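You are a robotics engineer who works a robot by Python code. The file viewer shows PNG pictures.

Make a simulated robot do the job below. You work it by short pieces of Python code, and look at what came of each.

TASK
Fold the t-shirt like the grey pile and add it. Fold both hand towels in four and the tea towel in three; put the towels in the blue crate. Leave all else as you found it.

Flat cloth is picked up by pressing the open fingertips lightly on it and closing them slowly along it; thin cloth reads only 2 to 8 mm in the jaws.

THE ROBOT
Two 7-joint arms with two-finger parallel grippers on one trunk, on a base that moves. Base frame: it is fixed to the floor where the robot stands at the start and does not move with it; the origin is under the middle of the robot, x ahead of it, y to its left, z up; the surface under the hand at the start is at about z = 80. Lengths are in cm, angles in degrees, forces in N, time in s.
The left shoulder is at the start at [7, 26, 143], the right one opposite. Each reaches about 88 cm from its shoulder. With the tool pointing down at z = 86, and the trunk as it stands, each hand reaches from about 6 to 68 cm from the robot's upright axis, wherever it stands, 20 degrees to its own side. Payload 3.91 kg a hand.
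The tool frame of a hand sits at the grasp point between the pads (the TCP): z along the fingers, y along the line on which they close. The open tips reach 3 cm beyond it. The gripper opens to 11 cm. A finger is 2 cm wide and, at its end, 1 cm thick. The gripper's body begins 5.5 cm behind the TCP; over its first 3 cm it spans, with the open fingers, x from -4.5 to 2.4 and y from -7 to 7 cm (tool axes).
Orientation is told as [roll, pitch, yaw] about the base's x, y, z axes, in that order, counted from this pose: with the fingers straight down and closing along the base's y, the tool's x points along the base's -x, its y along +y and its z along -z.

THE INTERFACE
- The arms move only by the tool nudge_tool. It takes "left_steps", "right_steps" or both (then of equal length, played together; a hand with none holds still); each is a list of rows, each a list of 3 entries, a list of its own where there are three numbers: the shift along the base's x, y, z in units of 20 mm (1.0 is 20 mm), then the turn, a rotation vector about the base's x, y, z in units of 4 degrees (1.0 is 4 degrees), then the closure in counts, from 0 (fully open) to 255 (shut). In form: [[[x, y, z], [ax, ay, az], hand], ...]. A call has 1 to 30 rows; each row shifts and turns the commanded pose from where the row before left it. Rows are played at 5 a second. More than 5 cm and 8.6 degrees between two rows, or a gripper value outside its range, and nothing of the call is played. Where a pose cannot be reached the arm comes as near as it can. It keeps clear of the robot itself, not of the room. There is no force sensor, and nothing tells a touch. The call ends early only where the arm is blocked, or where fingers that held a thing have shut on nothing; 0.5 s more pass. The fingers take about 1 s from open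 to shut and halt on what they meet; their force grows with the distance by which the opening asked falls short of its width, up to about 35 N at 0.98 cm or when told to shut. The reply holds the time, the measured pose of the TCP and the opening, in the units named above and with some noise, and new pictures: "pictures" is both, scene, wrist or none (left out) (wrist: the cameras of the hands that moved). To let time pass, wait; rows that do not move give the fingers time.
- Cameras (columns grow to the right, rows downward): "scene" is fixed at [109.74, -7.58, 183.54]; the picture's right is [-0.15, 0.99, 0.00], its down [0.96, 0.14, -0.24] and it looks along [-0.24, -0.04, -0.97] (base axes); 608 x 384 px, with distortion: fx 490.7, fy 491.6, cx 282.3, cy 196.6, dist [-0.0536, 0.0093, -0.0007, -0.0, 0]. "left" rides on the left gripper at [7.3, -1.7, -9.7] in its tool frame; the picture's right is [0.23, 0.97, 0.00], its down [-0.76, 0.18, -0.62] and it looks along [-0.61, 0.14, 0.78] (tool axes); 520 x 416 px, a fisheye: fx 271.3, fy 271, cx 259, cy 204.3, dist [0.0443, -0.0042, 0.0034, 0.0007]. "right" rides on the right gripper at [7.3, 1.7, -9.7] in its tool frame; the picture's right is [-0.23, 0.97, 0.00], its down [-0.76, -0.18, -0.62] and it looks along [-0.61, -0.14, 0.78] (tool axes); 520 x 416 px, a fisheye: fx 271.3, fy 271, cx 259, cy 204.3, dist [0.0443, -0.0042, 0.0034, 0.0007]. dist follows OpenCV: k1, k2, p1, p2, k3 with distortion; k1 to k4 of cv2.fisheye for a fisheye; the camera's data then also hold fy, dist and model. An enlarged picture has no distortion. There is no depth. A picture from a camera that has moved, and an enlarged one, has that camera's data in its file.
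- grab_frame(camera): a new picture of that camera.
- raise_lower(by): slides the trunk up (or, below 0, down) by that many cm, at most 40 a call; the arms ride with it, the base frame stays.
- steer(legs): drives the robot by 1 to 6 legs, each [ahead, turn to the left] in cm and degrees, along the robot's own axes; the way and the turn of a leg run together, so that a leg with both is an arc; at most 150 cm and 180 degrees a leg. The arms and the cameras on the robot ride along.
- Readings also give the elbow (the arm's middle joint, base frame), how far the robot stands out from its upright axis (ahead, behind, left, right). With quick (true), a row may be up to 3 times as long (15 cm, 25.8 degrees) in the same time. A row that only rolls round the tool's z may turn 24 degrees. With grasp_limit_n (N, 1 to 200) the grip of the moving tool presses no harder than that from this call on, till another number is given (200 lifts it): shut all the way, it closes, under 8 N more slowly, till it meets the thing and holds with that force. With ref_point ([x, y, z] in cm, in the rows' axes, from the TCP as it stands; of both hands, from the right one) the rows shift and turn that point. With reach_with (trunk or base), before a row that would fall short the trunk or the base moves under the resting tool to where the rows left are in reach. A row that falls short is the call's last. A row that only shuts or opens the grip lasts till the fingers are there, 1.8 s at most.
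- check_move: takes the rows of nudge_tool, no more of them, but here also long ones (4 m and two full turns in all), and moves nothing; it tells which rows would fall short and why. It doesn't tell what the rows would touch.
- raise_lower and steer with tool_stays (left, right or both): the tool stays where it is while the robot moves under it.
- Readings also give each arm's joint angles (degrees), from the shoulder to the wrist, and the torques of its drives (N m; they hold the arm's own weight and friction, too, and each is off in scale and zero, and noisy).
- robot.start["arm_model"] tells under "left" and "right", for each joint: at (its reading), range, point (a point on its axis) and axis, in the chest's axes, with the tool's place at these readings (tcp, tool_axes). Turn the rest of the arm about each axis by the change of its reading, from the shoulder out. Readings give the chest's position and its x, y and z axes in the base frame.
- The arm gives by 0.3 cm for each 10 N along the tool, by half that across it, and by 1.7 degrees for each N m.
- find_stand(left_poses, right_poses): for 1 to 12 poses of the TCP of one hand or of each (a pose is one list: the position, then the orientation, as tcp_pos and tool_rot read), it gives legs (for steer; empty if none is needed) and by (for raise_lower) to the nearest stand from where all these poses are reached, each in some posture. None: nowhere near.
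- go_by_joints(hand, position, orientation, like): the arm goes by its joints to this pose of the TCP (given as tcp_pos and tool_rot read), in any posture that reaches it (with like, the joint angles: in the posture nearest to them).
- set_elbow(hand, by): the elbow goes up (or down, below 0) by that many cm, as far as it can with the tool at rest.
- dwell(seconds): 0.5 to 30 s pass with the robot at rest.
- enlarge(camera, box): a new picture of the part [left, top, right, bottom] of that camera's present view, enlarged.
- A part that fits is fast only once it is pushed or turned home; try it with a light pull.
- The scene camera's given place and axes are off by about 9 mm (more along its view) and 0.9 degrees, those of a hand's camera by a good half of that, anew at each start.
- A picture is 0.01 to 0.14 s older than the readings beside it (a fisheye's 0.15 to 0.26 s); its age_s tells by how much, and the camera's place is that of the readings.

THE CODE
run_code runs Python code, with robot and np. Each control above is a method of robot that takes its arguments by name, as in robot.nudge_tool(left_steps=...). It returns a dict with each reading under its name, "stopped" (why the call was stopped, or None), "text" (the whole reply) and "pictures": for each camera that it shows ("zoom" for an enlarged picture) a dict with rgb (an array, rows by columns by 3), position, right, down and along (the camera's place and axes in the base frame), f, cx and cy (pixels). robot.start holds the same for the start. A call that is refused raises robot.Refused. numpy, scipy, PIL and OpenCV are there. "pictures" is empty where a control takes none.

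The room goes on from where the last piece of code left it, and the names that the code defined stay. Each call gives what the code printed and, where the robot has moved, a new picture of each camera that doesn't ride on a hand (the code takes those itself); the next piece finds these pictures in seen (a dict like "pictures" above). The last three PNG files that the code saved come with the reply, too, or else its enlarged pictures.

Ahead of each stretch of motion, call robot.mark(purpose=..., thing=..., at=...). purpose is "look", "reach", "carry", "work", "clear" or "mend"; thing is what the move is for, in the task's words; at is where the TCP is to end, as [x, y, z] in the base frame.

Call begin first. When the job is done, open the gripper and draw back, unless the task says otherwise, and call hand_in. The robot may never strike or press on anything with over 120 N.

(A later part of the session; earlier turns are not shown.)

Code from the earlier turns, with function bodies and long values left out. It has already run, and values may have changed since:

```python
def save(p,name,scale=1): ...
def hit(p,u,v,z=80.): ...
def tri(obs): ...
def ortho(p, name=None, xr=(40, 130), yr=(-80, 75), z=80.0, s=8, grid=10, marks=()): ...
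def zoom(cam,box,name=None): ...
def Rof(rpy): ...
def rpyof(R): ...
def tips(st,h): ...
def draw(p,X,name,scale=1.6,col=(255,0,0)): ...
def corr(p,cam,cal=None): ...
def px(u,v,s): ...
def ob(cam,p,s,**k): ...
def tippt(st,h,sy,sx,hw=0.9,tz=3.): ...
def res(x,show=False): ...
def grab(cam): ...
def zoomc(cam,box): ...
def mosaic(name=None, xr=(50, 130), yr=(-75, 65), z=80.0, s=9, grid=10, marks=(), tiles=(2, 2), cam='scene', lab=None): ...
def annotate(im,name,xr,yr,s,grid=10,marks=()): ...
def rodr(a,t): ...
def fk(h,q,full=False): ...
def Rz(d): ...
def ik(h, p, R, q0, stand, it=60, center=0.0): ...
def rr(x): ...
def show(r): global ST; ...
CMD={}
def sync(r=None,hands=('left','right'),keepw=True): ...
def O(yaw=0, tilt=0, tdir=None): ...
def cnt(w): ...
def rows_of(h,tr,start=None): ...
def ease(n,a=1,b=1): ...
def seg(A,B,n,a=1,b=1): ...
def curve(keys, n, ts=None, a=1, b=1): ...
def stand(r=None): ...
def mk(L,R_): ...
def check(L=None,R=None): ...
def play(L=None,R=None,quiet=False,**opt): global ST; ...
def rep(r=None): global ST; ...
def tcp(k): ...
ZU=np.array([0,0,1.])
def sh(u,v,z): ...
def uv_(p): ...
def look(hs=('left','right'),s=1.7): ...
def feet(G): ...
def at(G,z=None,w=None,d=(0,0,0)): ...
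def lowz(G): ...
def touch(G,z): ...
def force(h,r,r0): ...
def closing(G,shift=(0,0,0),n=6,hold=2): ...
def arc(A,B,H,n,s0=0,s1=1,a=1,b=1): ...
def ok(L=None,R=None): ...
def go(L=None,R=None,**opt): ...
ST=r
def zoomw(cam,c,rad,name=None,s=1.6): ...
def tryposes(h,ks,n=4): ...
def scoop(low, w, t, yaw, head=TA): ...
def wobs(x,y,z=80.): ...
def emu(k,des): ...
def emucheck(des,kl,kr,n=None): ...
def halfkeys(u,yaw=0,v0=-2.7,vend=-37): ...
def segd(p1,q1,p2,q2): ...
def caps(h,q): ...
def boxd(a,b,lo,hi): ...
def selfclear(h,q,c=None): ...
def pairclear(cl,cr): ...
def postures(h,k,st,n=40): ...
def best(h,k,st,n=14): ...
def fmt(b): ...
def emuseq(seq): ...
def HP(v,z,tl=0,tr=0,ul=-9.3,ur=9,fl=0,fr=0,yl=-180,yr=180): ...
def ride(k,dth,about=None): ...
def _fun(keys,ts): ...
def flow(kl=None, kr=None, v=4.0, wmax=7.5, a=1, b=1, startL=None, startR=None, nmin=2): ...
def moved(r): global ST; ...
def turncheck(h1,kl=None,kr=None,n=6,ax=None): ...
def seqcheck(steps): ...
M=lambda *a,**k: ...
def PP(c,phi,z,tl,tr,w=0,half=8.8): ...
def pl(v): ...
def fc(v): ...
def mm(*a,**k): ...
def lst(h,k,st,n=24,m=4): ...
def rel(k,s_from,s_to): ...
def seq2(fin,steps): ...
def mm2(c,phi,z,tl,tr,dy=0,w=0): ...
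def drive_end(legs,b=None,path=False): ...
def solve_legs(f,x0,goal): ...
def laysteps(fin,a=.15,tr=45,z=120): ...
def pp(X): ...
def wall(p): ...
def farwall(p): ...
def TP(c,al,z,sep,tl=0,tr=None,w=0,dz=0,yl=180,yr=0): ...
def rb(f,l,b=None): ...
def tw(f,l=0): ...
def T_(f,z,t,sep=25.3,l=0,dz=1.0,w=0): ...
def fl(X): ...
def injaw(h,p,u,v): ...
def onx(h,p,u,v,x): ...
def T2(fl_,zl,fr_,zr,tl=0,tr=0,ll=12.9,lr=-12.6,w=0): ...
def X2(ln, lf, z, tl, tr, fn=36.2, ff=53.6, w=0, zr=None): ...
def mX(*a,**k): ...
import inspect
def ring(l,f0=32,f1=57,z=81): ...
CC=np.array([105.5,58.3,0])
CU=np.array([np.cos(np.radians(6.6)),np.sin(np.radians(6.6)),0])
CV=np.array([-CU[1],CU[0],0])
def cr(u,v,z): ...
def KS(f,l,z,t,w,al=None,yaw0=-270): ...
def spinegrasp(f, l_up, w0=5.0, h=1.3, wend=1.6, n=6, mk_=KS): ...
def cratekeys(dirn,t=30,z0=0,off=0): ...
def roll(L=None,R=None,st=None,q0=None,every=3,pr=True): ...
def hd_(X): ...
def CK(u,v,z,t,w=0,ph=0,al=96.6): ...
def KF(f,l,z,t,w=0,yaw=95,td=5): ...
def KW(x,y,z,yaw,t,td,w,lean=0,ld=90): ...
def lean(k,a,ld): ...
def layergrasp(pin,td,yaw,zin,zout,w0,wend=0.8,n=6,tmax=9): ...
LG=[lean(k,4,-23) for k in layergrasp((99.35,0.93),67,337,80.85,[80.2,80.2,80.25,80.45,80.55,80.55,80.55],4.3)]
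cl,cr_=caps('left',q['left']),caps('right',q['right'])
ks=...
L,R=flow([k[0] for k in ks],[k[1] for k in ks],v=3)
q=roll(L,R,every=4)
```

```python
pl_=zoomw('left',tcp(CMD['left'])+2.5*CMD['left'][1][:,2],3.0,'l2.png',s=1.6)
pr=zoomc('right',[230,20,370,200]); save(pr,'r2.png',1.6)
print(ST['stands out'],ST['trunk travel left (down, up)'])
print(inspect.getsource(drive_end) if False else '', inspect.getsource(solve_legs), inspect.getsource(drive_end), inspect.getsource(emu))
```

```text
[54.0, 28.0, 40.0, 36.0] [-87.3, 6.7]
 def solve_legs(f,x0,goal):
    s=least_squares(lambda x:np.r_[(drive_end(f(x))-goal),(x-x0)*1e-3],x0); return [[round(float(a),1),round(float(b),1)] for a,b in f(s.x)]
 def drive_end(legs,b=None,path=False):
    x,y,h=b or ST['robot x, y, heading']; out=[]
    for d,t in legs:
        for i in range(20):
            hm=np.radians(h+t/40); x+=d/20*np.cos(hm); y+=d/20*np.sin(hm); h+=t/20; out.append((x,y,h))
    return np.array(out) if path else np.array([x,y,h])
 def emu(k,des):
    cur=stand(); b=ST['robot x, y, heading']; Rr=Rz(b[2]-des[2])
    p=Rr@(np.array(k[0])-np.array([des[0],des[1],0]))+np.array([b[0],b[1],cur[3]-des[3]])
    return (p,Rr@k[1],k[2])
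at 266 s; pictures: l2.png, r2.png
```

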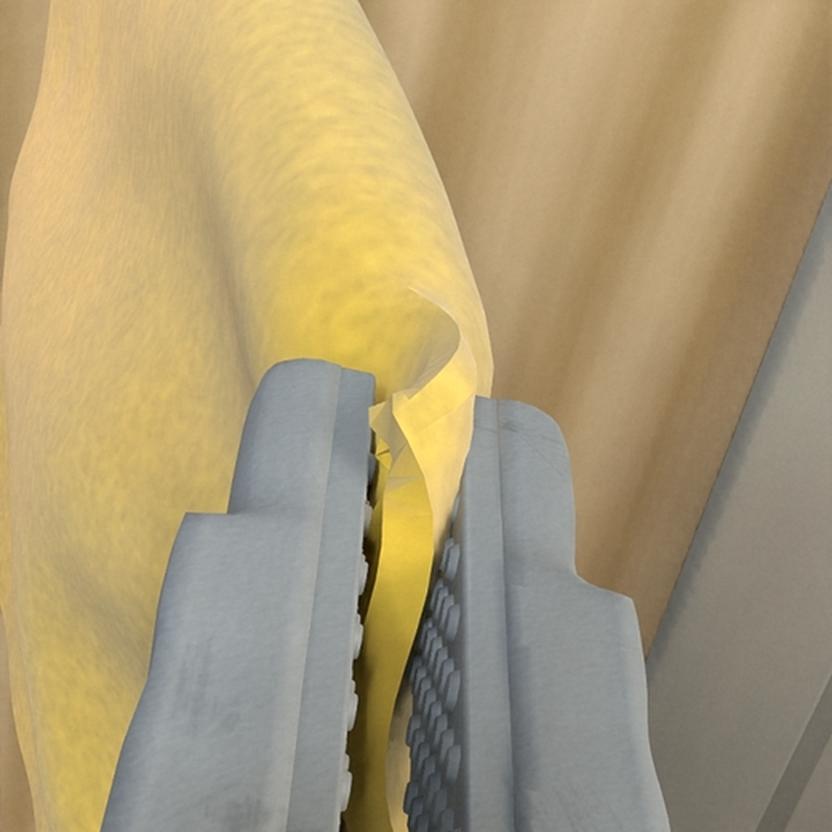

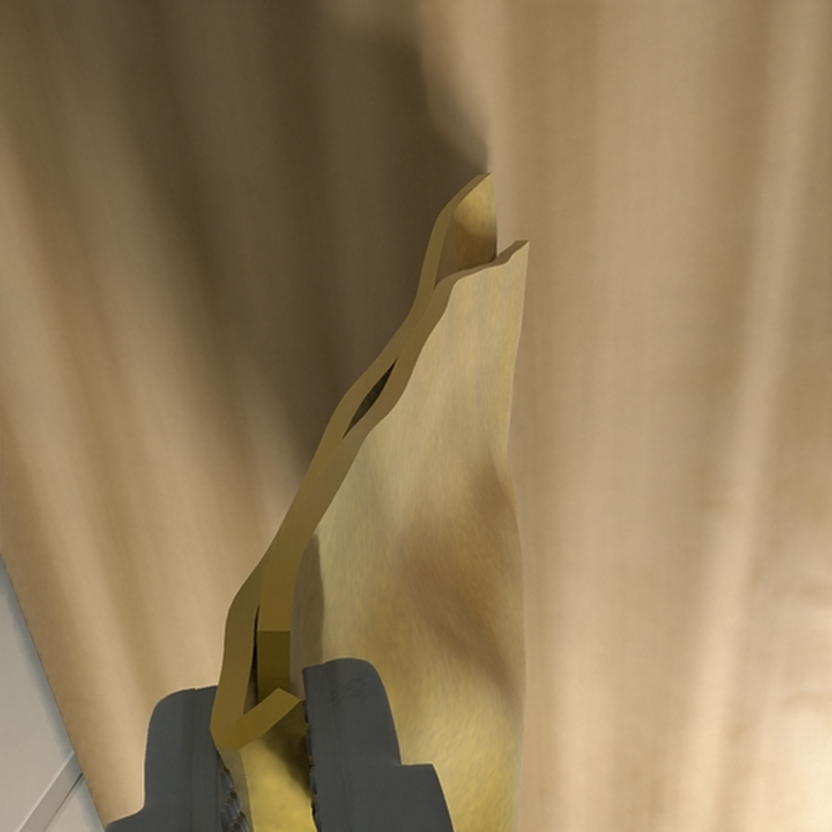

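```python
def CP(u,z,t,w=0,v=0,sep=18.3,dz=0,al=96.6): 
    c=cr(u,v,0); return TP(c,al,z,sep,t,t,w,dz)
fold=[CP(0,111,25),CP(0.5,105,25),CP(7,99,30),CP(13,92.5,33),CP(9.5,87,26),CP(4.5,82.8,20),CP(-1,83.5,18,3),CP(-3,96,18,3)]
hi=TP((104,0),97,121,18.3,25,25)
for S in [(52.5,22,30),(52.5,22,26),(53,25,26)]:
  for cz in (136,130,125):
    b=ST['robot x, y, heading']
    seq=[(stand(),*hi),((*S,136.3),*CP(0,121,28)),((*S,cz),*CP(0,121-136.3+cz,28))]+[((*S,cz),*k) for k in fold]
    print(S,cz,emuseq(seq))
```

```text
(52.5, 22, 30) 136 every row is in reach
(52.5, 22, 30) 130 every row is in reach
(52.5, 22, 30) 125 every row is in reach
(52.5, 22, 26) 136 every row is in reach
(52.5, 22, 26) 130 every row is in reach
(52.5, 22, 26) 125 every row is in reach
(53, 25, 26) 136 every row is in reach
(53, 25, 26) 130 every row is in reach
(53, 25, 26) 125 every row is in reach
at 266 s; pictures: scene
```

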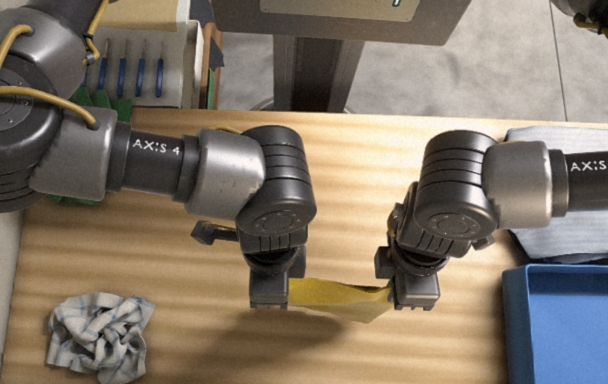

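```python
fold2=[CP(1,111,15),CP(0.5,105,12),CP(-6,99,8),CP(-12,92.5,5),CP(-8.5,87,8),CP(-3.5,83,12),CP(2,83.7,16,3),CP(3,96,16,3)]
for S in [(52.5,22,30),(52.5,19,32),(52.5,16,33),(52.5,13,35)]:
  for cz in (136,129):
    pre=[(stand(),*hi),((*S,136.3),*CP(0,121,28)),((*S,cz),*CP(0,121-136.3+cz,28))]
    print(S,cz,'far:',emuseq(pre+[((*S,cz),*k) for k in fold])[:150],'| near:',emuseq(pre+[((*S,cz),*k) for k in fold2])[:150])
for y in (22,19,16):
  for cz in (136,129):
    print(y,cz,'G1',fmt(best('right',KW(68,-49,80.2,0,8,-90,4),(52.5,y,-35,cz))),'T1',fmt(best('right',KW(110,-35,80.2,45,12,-45,4),(52.5,y,-18,cz))))
```

```text
(52.5, 22, 30) 136 far: every row is in reach | near: every row is in reach
(52.5, 22, 30) 129 far: every row is in reach | near: every row is in reach
(52.5, 19, 32) 136 far: left hand would fall short: row 7, 8, 9 (row 7: joint 3 at its end; short by 0.5 cm and 0.0 degrees; other posture ok) | near: every row is in reach
(52.5, 19, 32) 129 far: every row is in reach | near: every row is in reach
(52.5, 16, 33) 136 far: left hand would fall short: row 7, 8, 9 (row 7: joint 3 at its end; short by 2.4 cm and 1.0 degrees; other posture ok)
right hand would fall short: ro | near: every row is in reach
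(52.5, 16, 33) 129 far: every row is in reach | near: every row is in reach
(52.5, 13, 35) 136 far: left hand would fall short: row 7, 8, 9, 10 (row 7: joint 3 at its end; short by 5.2 cm and 2.0 degrees; other posture ok)
right hand would fall short | near: left hand would fall short: row 10, 11 (row 10: joint 3 at its end; short by 4.3 cm and 3.0 degrees; other posture ok)
right hand would fall short: ro
(52.5, 13, 35) 129 far: left hand would fall short: row 7, 8, 9 (row 7: joint 3 at its end; short by 2.8 cm and 1.0 degrees; other posture ok)
right hand would fall short: ro | near: every row is in reach
22 136 G1 [67, 45, -108, 64, -50, -8, 76] c8.4 m33 T1 none
22 129 G1 [70, 51, -97, 74, -63, -13, 77] c8.3 m20 T1 [51, 10, -4, 33, -16, -72, -52] c0.9 m30
19 136 G1 [63, 47, -100, 70, -55, -15, 77] c8.3 m29 T1 none
19 129 G1 [80, 50, -116, 83, -56, -11, 89] c8.5 m28 T1 [50, 0, 5, 36, 31, -73, -97] c3.2 m22
16 136 G1 [65, 47, -104, 78, -54, -18, 84] c8.4 m30 T1 [51, 0, 4, 20, 15, -59, -79] c3.2 m17
16 129 G1 [76, 51, -108, 89, -60, -16, 92] c8.5 m23 T1 [76, 10, -120, 30, -54, 10, 57] c4.6 m26
at 266 s; pictures: scene
```

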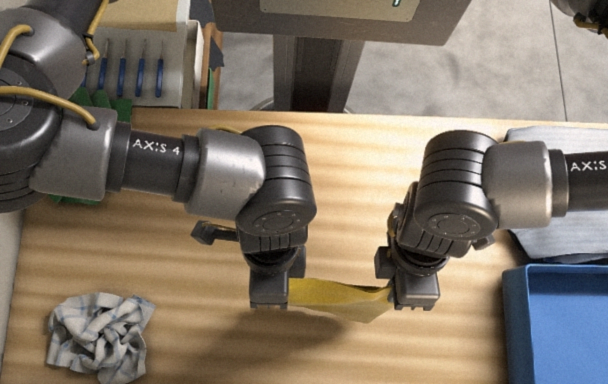

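```python
S=np.array([52.3,18.0,32.])
f=lambda x:[[x[0],-8],[4,x[1]],[x[2],S[2]-4.9+8-x[1]]]
legs=solve_legs(f,np.array([-18,70,28.]),S); print(legs,drive_end(legs))
def colclear(path):
    m=99
    for x,y,h in path:
        for c in((-7,10),(-7,-10),(-26,10),(-26,-10)):
            p=np.array([x,y,0])+Rz(h)@np.array([c[0],c[1],0.]); m=min(m,60.9-0.1228*p[1]-p[0])
    return m
pa=drive_end(legs,path=True); print('column clear',colclear(pa),'min y',pa[:,1].min(),'max heading',pa[:,2].max(),'foot',np.hypot(pa[:,0]-54.5,pa[:,1]-66).min())
hi=TP((107,2),82,121,18.3,25,25)
L,R=flow([hi[0]],[hi[1]],v=3); print(ok(L,R)); q=roll(L,R,every=9)
```

```text
[[-22.7, -8.0], [4.0, 72.3], [30.1, -37.2]] [52.33883145 18.02757286 32.        ]
column clear 8.481448290880962 min y -7.103923544158444 max heading 69.2 foot 48.021083026451535
True
5 pair 4.2 l elb [89, 34, 153] q [120, 23, -109, 114, -67, -2, 78] sc 6.0 e 0.0 r elb [95, -28, 155] q [120, 2, -105, 109, -79, 2, 118] sc 2.9 e 0.0 wall 38.0
worst pair 3.9 wall 33.6
at 266 s; pictures: scene
```

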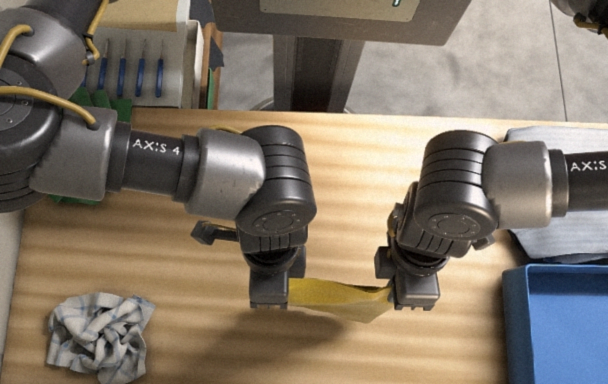

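```python
f=lambda x:[[x[0],-14],[4,x[1]],[x[2],S[2]-4.9+14-x[1]]]
legs=solve_legs(f,np.array([-18,70,28.]),S); print(legs)
robot.mark(purpose='carry',thing='yellow hand towel to the blue crate',at=list(map(float,tcp(CP(0,111,25)[0]))))
r=go(L,R)
r=moved(robot.steer(legs=legs))
P=look()
```

```text
[[-24.1, -14.0], [4.0, 72.8], [30.0, -31.7]]
t 267.3 stopped None base [53.11, -6.51, 4.9] chest z 136.23
  left tip [108.14  10.9  121.01] err [-0.14 -0.16  0.01] rot [24.8, 0.0, -97.9] w 0.65 
      q [120.2, 22.6, -109.1, 114.1, -67.0, -1.8, 78.5] elb [88.6, 34.3, 153.5] tq [28.91, -0.95, 10.52, -1.89, 0.07, -0.7, -0.11]
  right tip [105.75  -7.   120.94] err [ 0.03  0.06 -0.06] rot [-25.2, 0.1, 81.8] w 1.06 
      q [127.6, -0.6, -114.3, 110.5, -68.1, 5.9, 120.6] elb [92.9, -26.2, 158.3] tq [19.79, 3.91, 6.02, -2.65, -0.46, -0.26, 0.12]
t 274.7 stopped None base [52.76, 17.84, 32.2] chest z 136.23
  left tip [ 93.22  58.54 120.97] err [0. 0. 0.] rot [25.0, -0.2, -71.1] w 0.65 
      q [119.9, 22.8, -108.9, 114.1, -67.0, -2.1, 78.0] elb [65.3, 70.5, 153.3] tq [28.93, -0.4, 10.63, -1.68, 0.19, -0.64, -0.04]
  right tip [ 99.26  41.53 120.98] err [0. 0. 0.] rot [-25.2, 0.2, 109.0] w 1.06 
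      q [127.5, -0.5, -114.1, 110.3, -68.4, 5.9, 120.4] elb [96.8, 18.5, 158.2] tq [21.17, 4.42, 5.55, -2.5, -0.39, -0.32, 0.03]
at 275 s; pictures: scene, l.png, r.png
```

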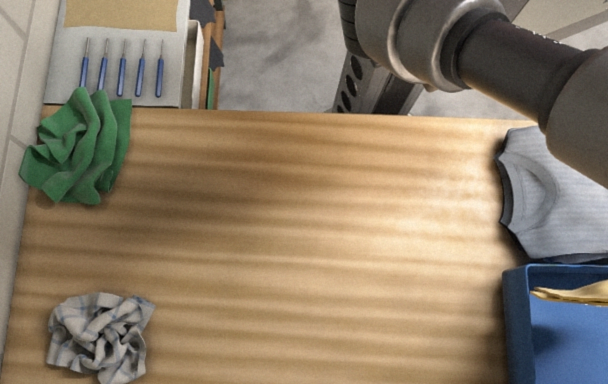

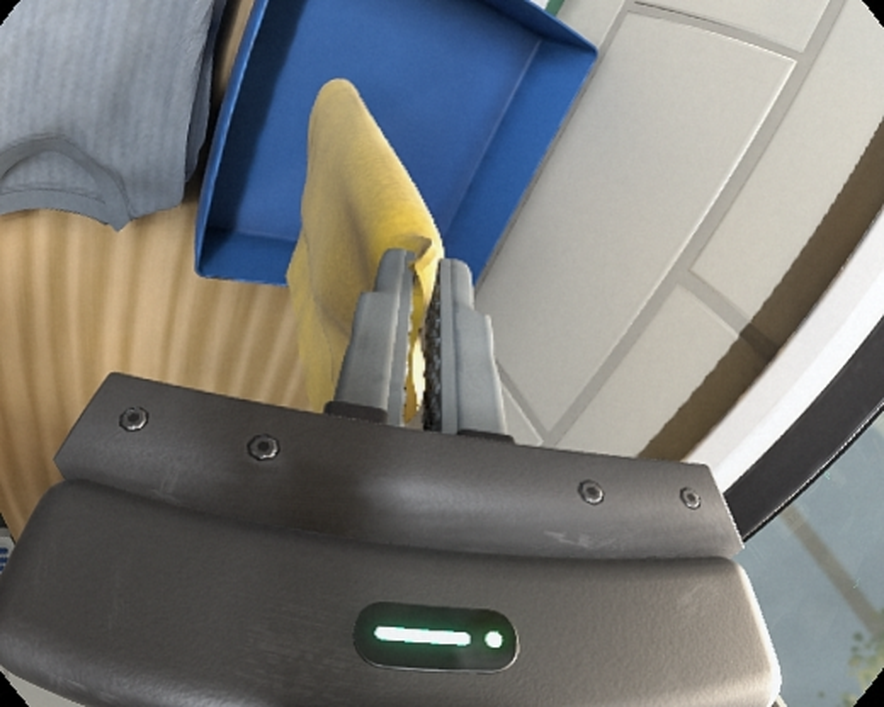

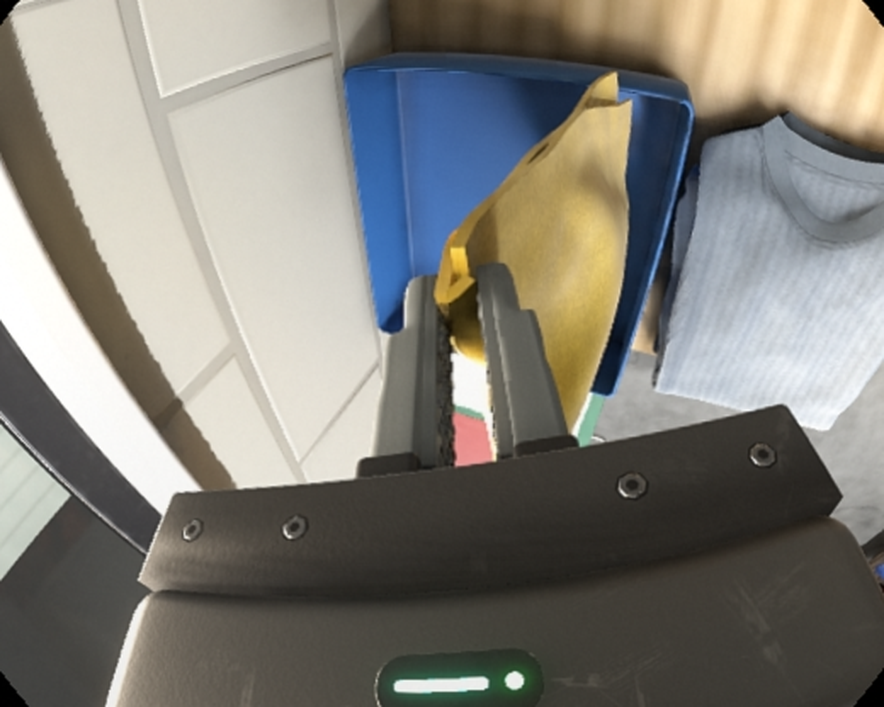

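```python
def cuv(X): X=np.array(X); return np.round([(X-CC)@CU,(X-CC)@CV,X[2]],1)
for n,h,uv,z in [('FR','right',(345,72),91.3),('NR','right',(692,103),91.3),('NL','right',(610,396),91.3),('FL','right',(385,333),91.3),('FL','left',(597,50),91.3),('NR','left',(197,273),91.3),('floorFL','left',(541,38),80.3),('floor far','left',(445,245),80.3),('floor far','right',(398,85),80.3),('floor far','right',(412,265),80.3)]:
    print(n,h,cuv(hit(P[h],*px(*uv,1.7),z)))
print(tri([(P['right'],*px(692,103,1.7)),(P['left'],*px(197,273,1.7))]))
print(tri([(P['right'],*px(385,333,1.7)),(P['left'],*px(597,50,1.7))]))
sc=grab('scene')
print('corner L1',tri([(P['right'],*px(617,73,1.7)),(sc,533,296)]),'L2',tri([(P['right'],*px(631,100,1.7)),(sc,532,290)]))
print(cuv(CMD['left'][0]),cuv(CMD['right'][0]))
```

```text
FR right [ 17.2 -17.4  91.3]
NR right [-15.6 -17.8  91.3]
NL right [-15.4  17.3  91.3]
FL right [16.4 18.  91.3]
FL left [15.9 18.5 91.3]
NR left [-16.3 -16.9  91.3]
floorFL left [16.4 18.2 80.3]
floor far left [ 17.6 -13.4  80.3]
floor far right [ 17.5 -13.6  80.3]
floor far right [17.4 13.4 80.3]
(array([91.7248952 , 38.97417242, 90.03170707]), [np.float64(0.22983420232154417), np.float64(0.22983420232150617)])
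(array([120.04915729,  78.84994187,  90.48384327]), [np.float64(0.11810997362290626), np.float64(0.11810997362290139)])
corner L1 (array([98.11026189, 37.42408757, 96.76547579]), [np.float64(0.09370299075815498), np.float64(0.09370299075815919)]) L2 (array([96.57350676, 39.96503299, 91.61102353]), [np.float64(0.3533731212755876), np.float64(0.35337312127558734)])
[-12.2   1.7 121. ] [ -8.1 -15.9 121. ]
at 278 s; pictures: none, as the robot has not moved
```

```python
ks=[CP(-3,120.5,26,al=100,v=-1),CP(-0.5,118.5,26)]
L,R=flow([k[0] for k in ks],[k[1] for k in ks],v=2)
q=roll(L,R,pr=False)
r=go(L,R)
r=moved(robot.raise_lower(by=-8))
P=look()
pz=zoomw('scene',cr(0,-8,84),14,'z.png',s=1.7)
```

```text
worst pair 4.1 wall 84.0
t 280.7 stopped None base [52.76, 17.84, 32.2] chest z 136.18
  left tip [103.98  67.31 118.48] err [ 0.03 -0.02 -0.02] rot [26.1, 0.0, -83.5] w 0.62 
      q [111.6, 20.6, -114.1, 80.8, -55.5, 7.0, 38.5] elb [68.2, 70.7, 148.4] tq [35.44, -0.15, 10.97, -1.68, 0.79, -0.59, -0.05]
  right tip [106.12  49.14 118.5 ] err [ 0.07 -0.01  0.  ] rot [-25.9, -0.2, 96.7] w 1.06 
      q [119.1, -10.7, -121.3, 78.6, -69.9, 11.3, 112.1] elb [95.1, 25.0, 152.6] tq [23.94, 5.55, 5.14, -2.29, -0.26, -0.34, 0.15]
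t 282.4 stopped None base [52.76, 17.84, 32.2] chest z 128.14
  left tip [104.05  67.29 110.54] err [0. 0. 0.] rot [26.1, 0.0, -83.5] w 0.62 
      q [112.0, 20.4, -114.9, 80.8, -54.9, 7.5, 38.9] elb [68.2, 70.6, 140.6] tq [34.64, -1.2, 10.58, -2.16, 0.8, -0.57, -0.08]
  right tip [106.17  49.11 110.49] err [0. 0. 0.] rot [-25.8, -0.2, 96.7] w 1.06 
      q [119.7, -11.0, -122.3, 78.9, -68.8, 12.0, 112.6] elb [94.9, 25.0, 144.9] tq [23.83, 4.72, 3.94, -3.59, -0.19, -0.48, 0.13]
at 283 s; pictures: scene, l.png, r.png, z.png
```

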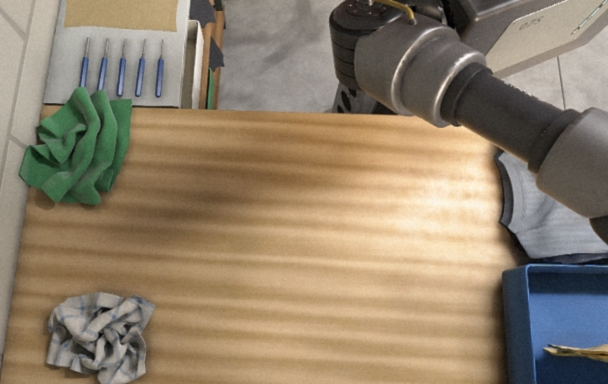

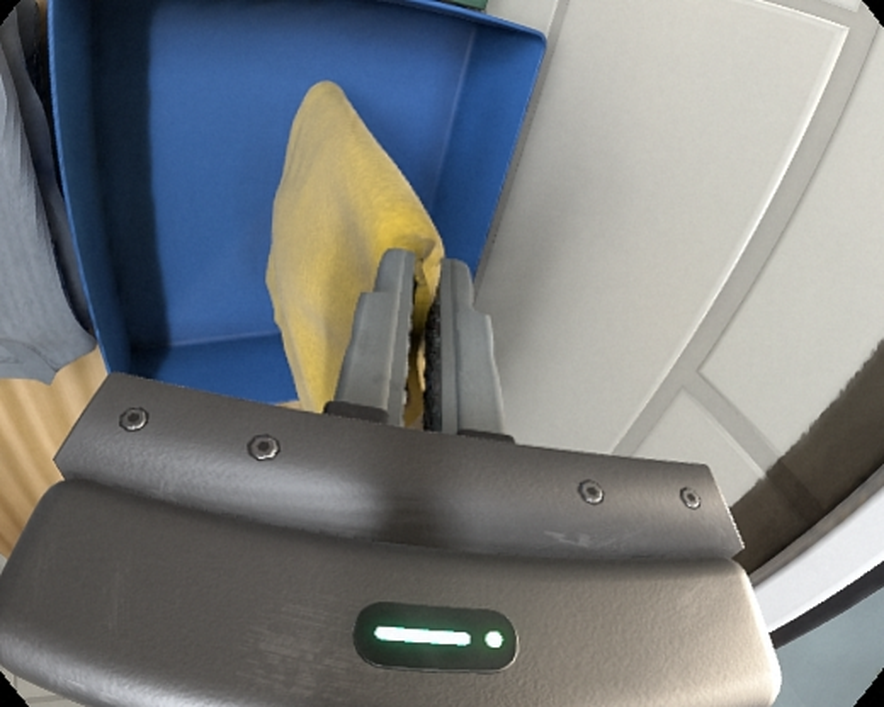

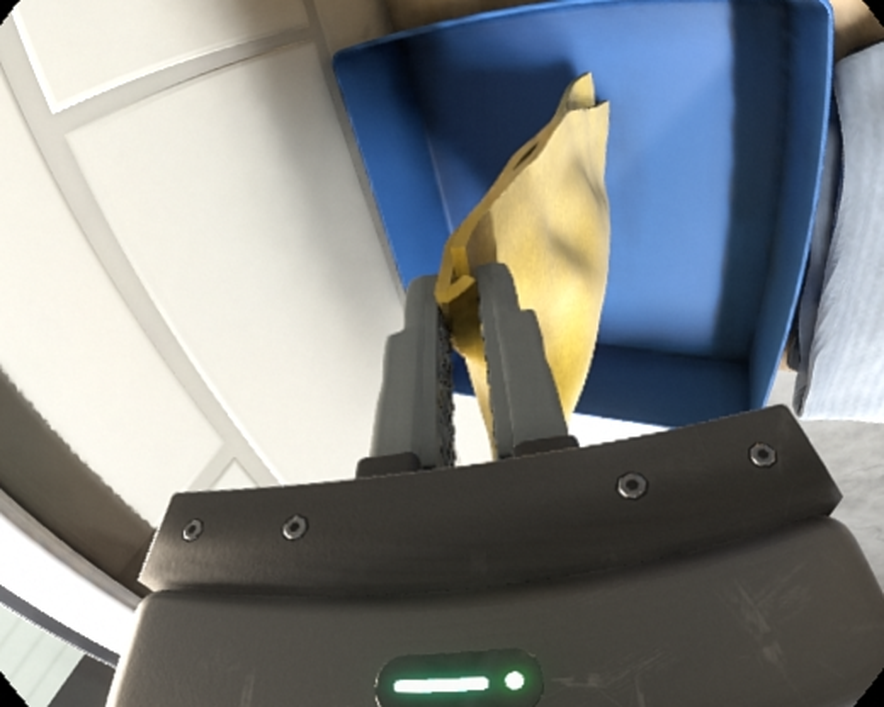

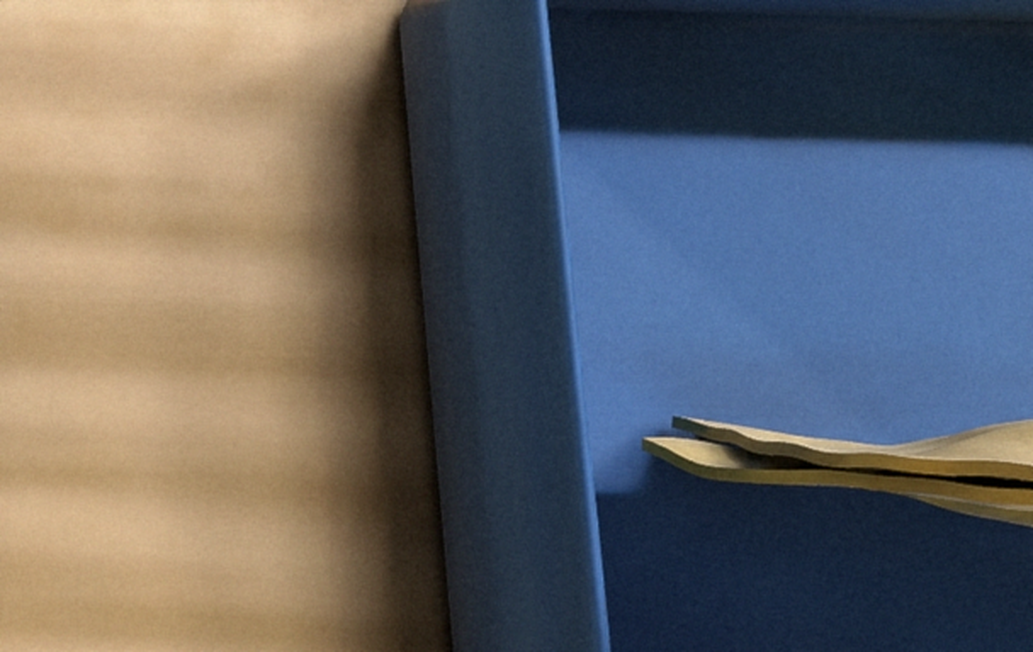

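```python
for a,b in [((589,72),(643,441)),((607,100),(674,419))]:
    X,e=tri([(P['right'],*px(*a,1.7)),(pz,*px(*b,1.7))]); print(cuv(X),e)
for z in (83,84.5): print(cuv(hit(P['left'],*px(325,83,1.7),z)))
```

```text
[ -0.3 -12.4  84.5] [np.float64(0.07259751491958512), np.float64(0.07259751491956354)]
[-1.  -9.6 81.6] [np.float64(0.0833156262605474), np.float64(0.08331562626056974)]
[ 2.7 10.9 83. ]
[ 2.3 11.1 84.5]
at 283 s; pictures: none, as the robot has not moved
```

```python
def setlane(hd):
    global LB,LH
    b=ST['robot x, y, heading']; LB=(b[0],b[1],hd); LH=hd
def ln(f,l=0,z=0): return rb(f,l,LB)+ZU*z
def lf(X): d=Rz(-LB[2])@(np.array(X)-np.array([LB[0],LB[1],0])); return np.round(d,1)
def LP(f,l,z,t,sep=18.3,w=0,dz=0,da=0): return TP(ln(f,l),LH+90+da,z,sep,t,t,w,dz)
setlane(-20)
up=[CP(-0.5,118,30),CP(-3,123,36,al=102,v=0)]
L,R=flow([k[0] for k in up],[k[1] for k in up],v=3); print(ok(L,R)); q=roll(L,R,every=9)
s0=stand(); s1=(s0[0],s0[1],-20,s0[3])
lay=[LP(60,11.3,113,28),LP(59,11.3,107,25),LP(47,11.3,94.5,16),LP(35,11.3,82.5,8)]
seq=[(s0,*up[-1]),(s1,ride(up[-1][0],-52.2),ride(up[-1][1],-52.2))]+[(s1,*k) for k in lay]
far=(ln(59,-0.5,80.3),O(LH+180,7,LH+90),4); far=lean(far,10,LH)
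seq+=[(s1,(ln(45,10,90),O(LH+225,7,LH+45),4),lay[-1][1]),(s1,far,lay[-1][1])]
print(emuseq(seq))
pa=drive_end([[0,-52.2]],path=True); print(colclear(pa))
```

```text
True
6 pair 4.6 l elb [62, 72, 147] q [124, 28, -109, 95, -60, 3, 50] sc 6.6 e 0.0 r elb [90, 22, 153] q [134, -11, -118, 84, -73, 13, 110] sc 0.5 e 0.0 wall 88.3
worst pair 4.6 wall 88.3
every row is in reach
7.658951858716833
at 283 s; pictures: scene
```

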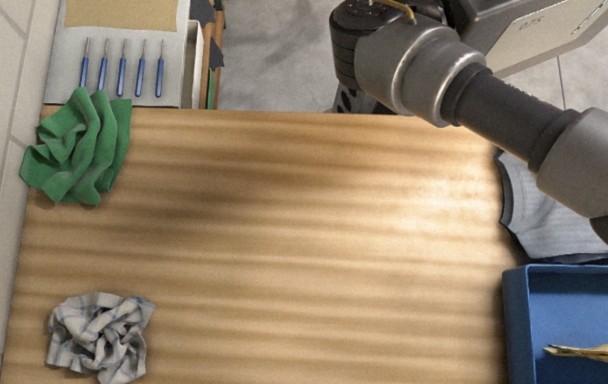

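```python
up=[CP(-2,118,29),CP(-8,123,33,al=104,v=-1)]
L,R=flow([k[0] for k in up],[k[1] for k in up],v=3)
robot.mark(purpose='mend',thing='yellow hand towel (square its two layers on the table)',at=list(map(float,tcp(lay[-1][1]))))
r=go(L,R)
r=moved(robot.steer(legs=[[0,-52]]))
setlane(ST['robot x, y, heading'][2])
lay=[LP(60,11.3,114,28),LP(59,11.3,107,25),LP(47,11.3,94.5,16),LP(35,11.3,82.5,8)]
L,R=flow([k[0] for k in lay],[k[1] for k in lay],v=3)
r=go(L,R)
P=look()
m=mosaic('m.png',xr=(70,125),yr=(-20,40),s=16,grid=5,z=80.5)
```

```text
t 285.2 stopped None base [52.76, 17.84, 32.2] chest z 128.29
  left tip [ 95.46  65.25 122.92] err [ 0.01 -0.02 -0.08] rot [32.7, 0.1, -76.0] w 0.62 
      q [126.5, 31.0, -106.5, 105.2, -66.3, 3.3, 58.5] elb [59.3, 72.6, 147.8] tq [29.11, -3.28, 11.17, -2.82, 0.47, -0.62, -0.02]
  right tip [ 99.91  47.48 122.93] err [ 0.03 -0.03 -0.07] rot [-33.1, 0.1, 103.8] w 1.06 
      q [138.0, -10.5, -115.3, 92.9, -71.1, 16.6, 116.3] elb [88.9, 21.2, 154.7] tq [20.16, 7.52, 3.93, -4.0, -0.7, -0.38, 0.18]
t 288.2 stopped None base [52.97, 17.84, -19.9] chest z 128.22
  left tip [116.44  13.39 122.9 ] err [0. 0. 0.] rot [32.8, 0.0, -127.9] w 0.62 
      q [127.2, 30.9, -107.5, 105.2, -65.4, 3.6, 58.7] elb [99.8, 46.3, 148.0] tq [28.94, -3.03, 11.37, -2.57, 0.63, -0.67, -0.09]
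  right tip [105.13  -1.04 122.99] err [0. 0. 0.] rot [-33.2, 0.1, 51.7] w 1.03 
      q [138.0, -10.6, -115.2, 92.8, -71.2, 16.7, 116.2] elb [77.6, -8.7, 154.6] tq [19.0, 8.61, 4.53, -3.78, -0.64, -0.38, 0.11]
t 292.6 stopped None base [52.98, 17.84, -19.9] chest z 128.34
  left tip [92.81 25.1  82.5 ] err [-0.03 -0.06 -0.  ] rot [8.1, 0.0, -109.9] w 0.62 
      q [83.2, 24.2, -126.7, 129.6, -63.1, -37.2, 100.9] elb [105.5, 40.4, 122.3] tq [25.2, 0.84, 7.37, 2.46, 0.06, -0.14, -0.04]
  right tip [86.6   7.85 82.51] err [-0.01 -0.1   0.01] rot [-8.2, 0.1, 70.0] w 1.06 
      q [83.2, -12.8, -120.4, 106.4, -67.9, -21.4, 119.0] elb [87.8, -11.0, 122.5] tq [19.61, -0.31, 6.48, 2.24, -0.05, 0.08, 0.02]
at 293 s; pictures: scene, l.png, r.png, m.png
```

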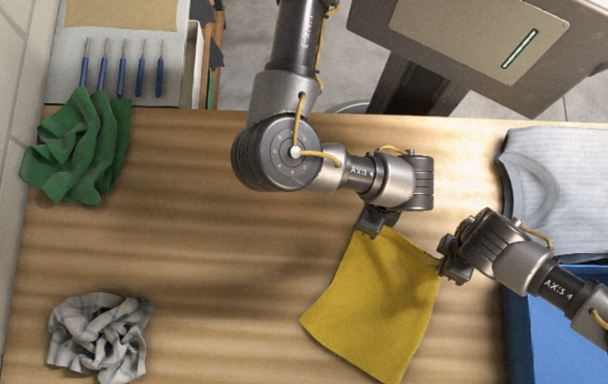

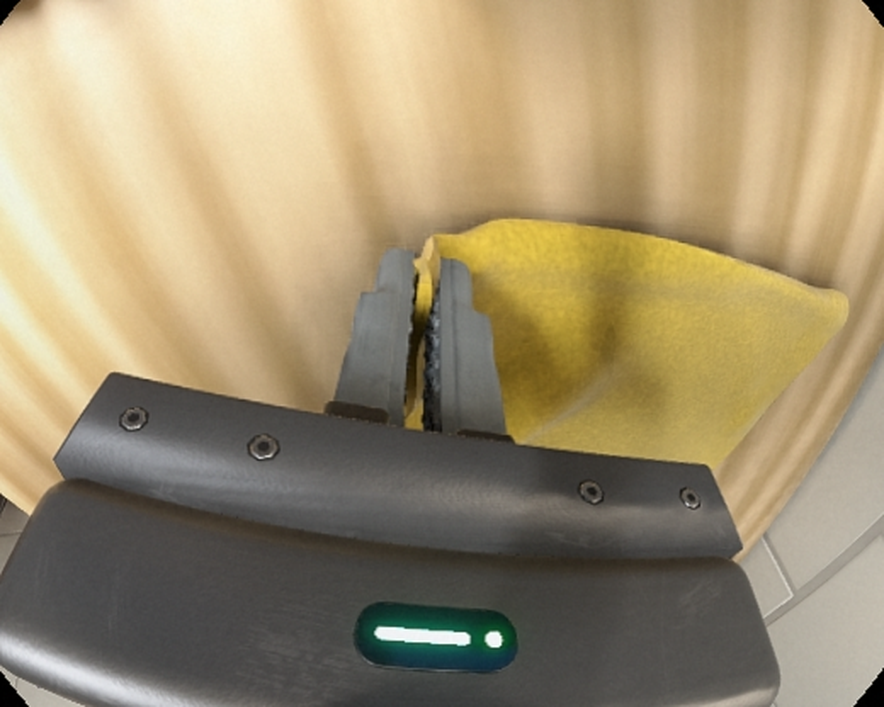

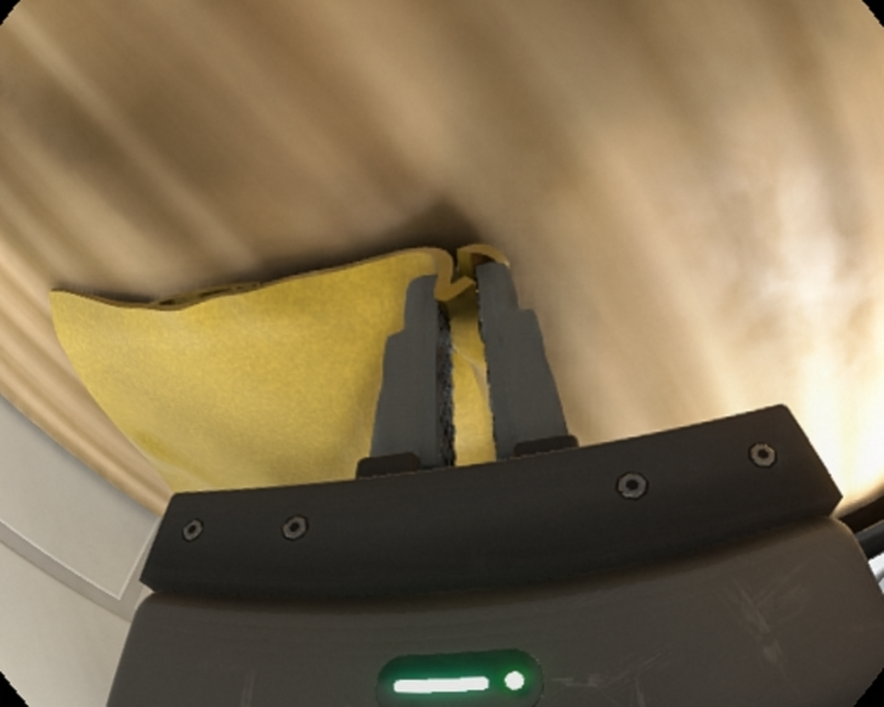

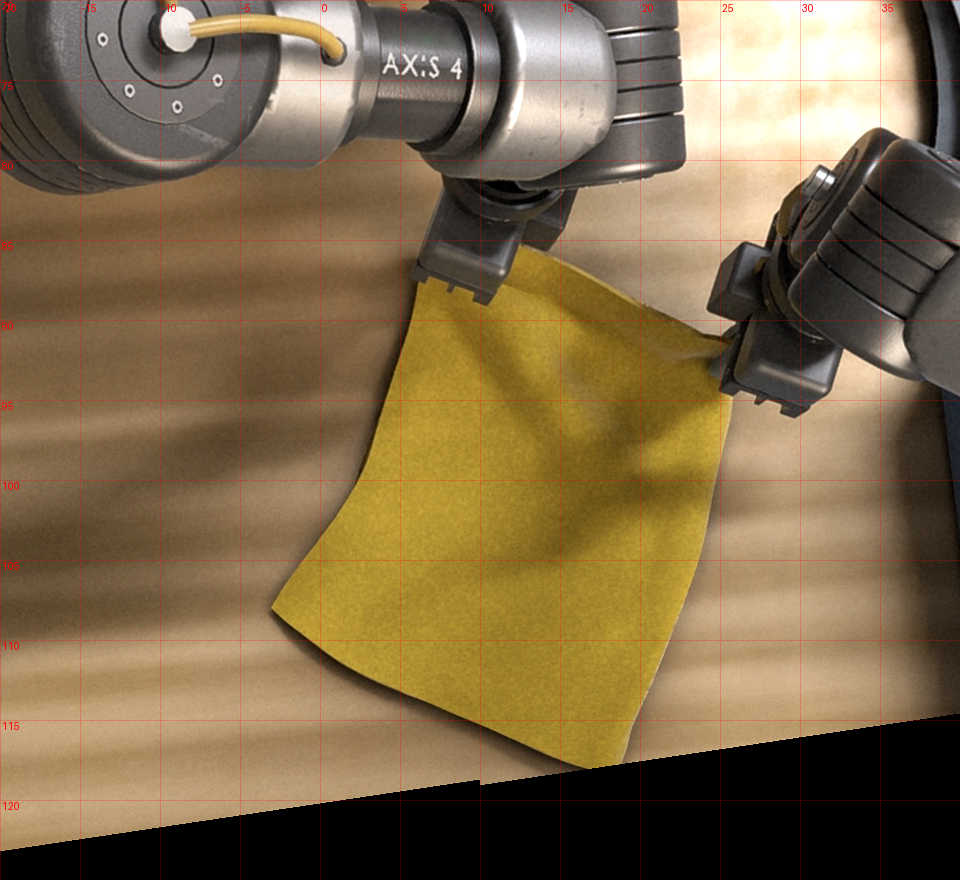

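```python
def RK(f,l,z,t,w,yaw=None): return (ln(f,l,z),O((LH+90) if yaw is None else yaw,t,LH),w)
print(lf(CMD['right'][0]))
ks=[RK(34,2.15,82.2,8,2.8),RK(31.5,2.15,81.8,8,3.4),RK(28.8,2.15,81.8,8,3.6),RK(28.5,2.15,84,8,4.2),RK(31.5,2.15,85,8,4.6)]
_,R=flow(None,ks,v=1.6)
r=go(None,R)
P=look(('right',))
pz=zoomw('scene',ln(45,5,81),16,'z.png',s=1.8)
```

```text
[35.   2.2 82.5]
t 295.2 stopped None base [52.98, 17.84, -19.9] chest z 128.2
  left tip [92.84 25.07 82.53] err [-0.   -0.09  0.03] rot [8.1, 0.0, -109.9] w 0.62 
      q [83.4, 24.2, -126.7, 129.9, -63.3, -37.0, 101.1] elb [105.5, 40.4, 122.3] tq [24.81, -0.42, 7.18, 2.4, 0.01, -0.25, -0.08]
  right tip [83.37  9.1  85.02] err [ 0.05 -0.04  0.02] rot [-7.8, 0.2, 70.1] w 4.56 
      q [85.2, -15.5, -117.8, 113.9, -72.5, -20.8, 129.2] elb [88.1, -9.2, 123.8] tq [18.47, 0.17, 7.38, 1.78, 0.05, -0.07, 0.04]
at 295 s; pictures: scene, r.png, z.png
```

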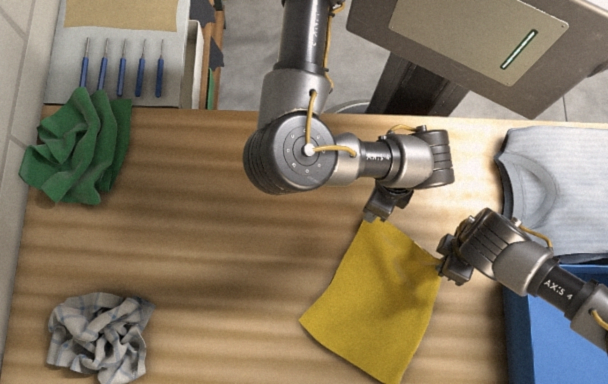

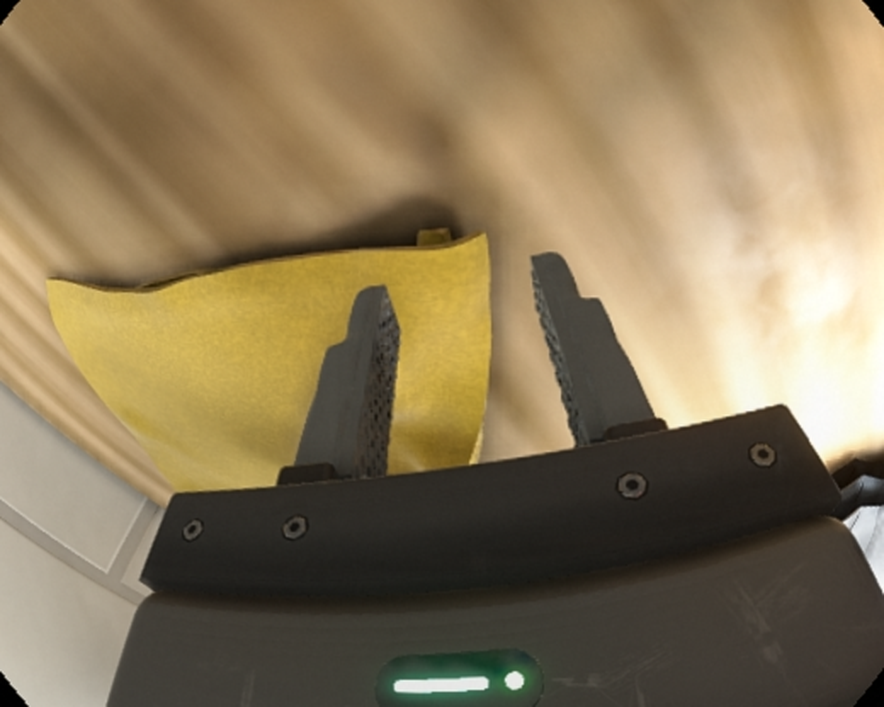

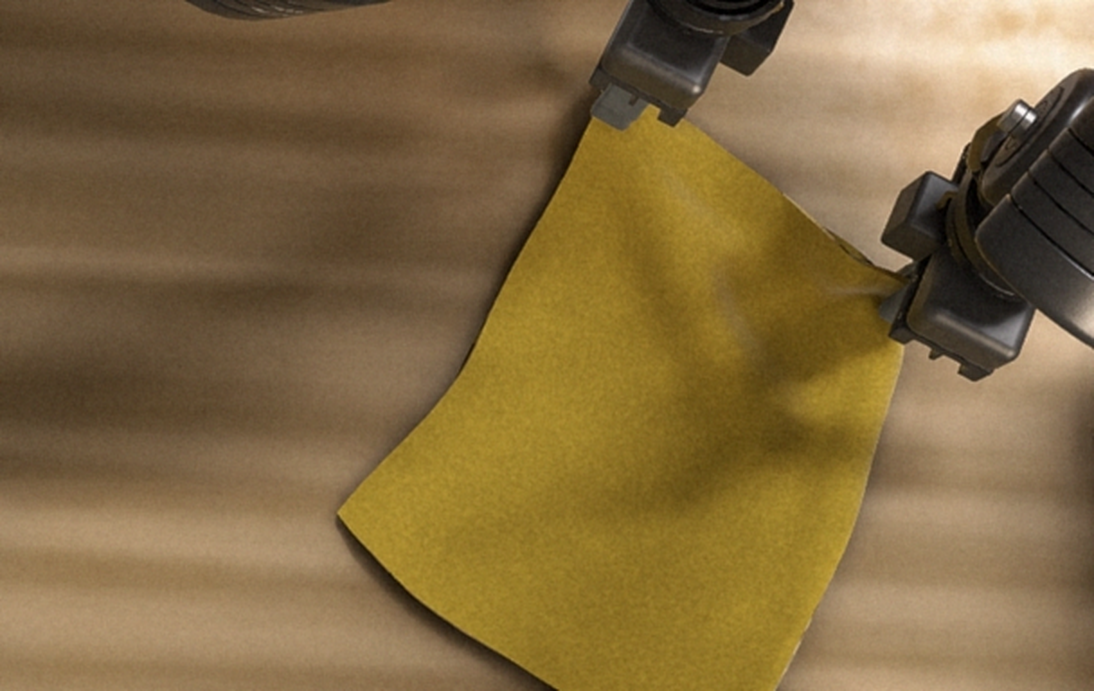

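```python
pr=zoomc('right',[220,110,310,180]); save(pr,'r2.png',1.7)
pr3=zoomc('right',[10,130,160,200]); save(pr3,'r3.png',1.9)
pz2=zoomw('scene',ln(55,0,81),6,'z.png',s=1.7)
print(lf(hit(P['right'],*px(486,234,1.7),81.5)),lf(hit(P['right'],*px(48,279,1.7),80.6)))
```

```text
[30.9  1.7 81.5] [58.5 -0.9 80.6]
at 295 s; pictures: r2.png, r3.png, z.png
```

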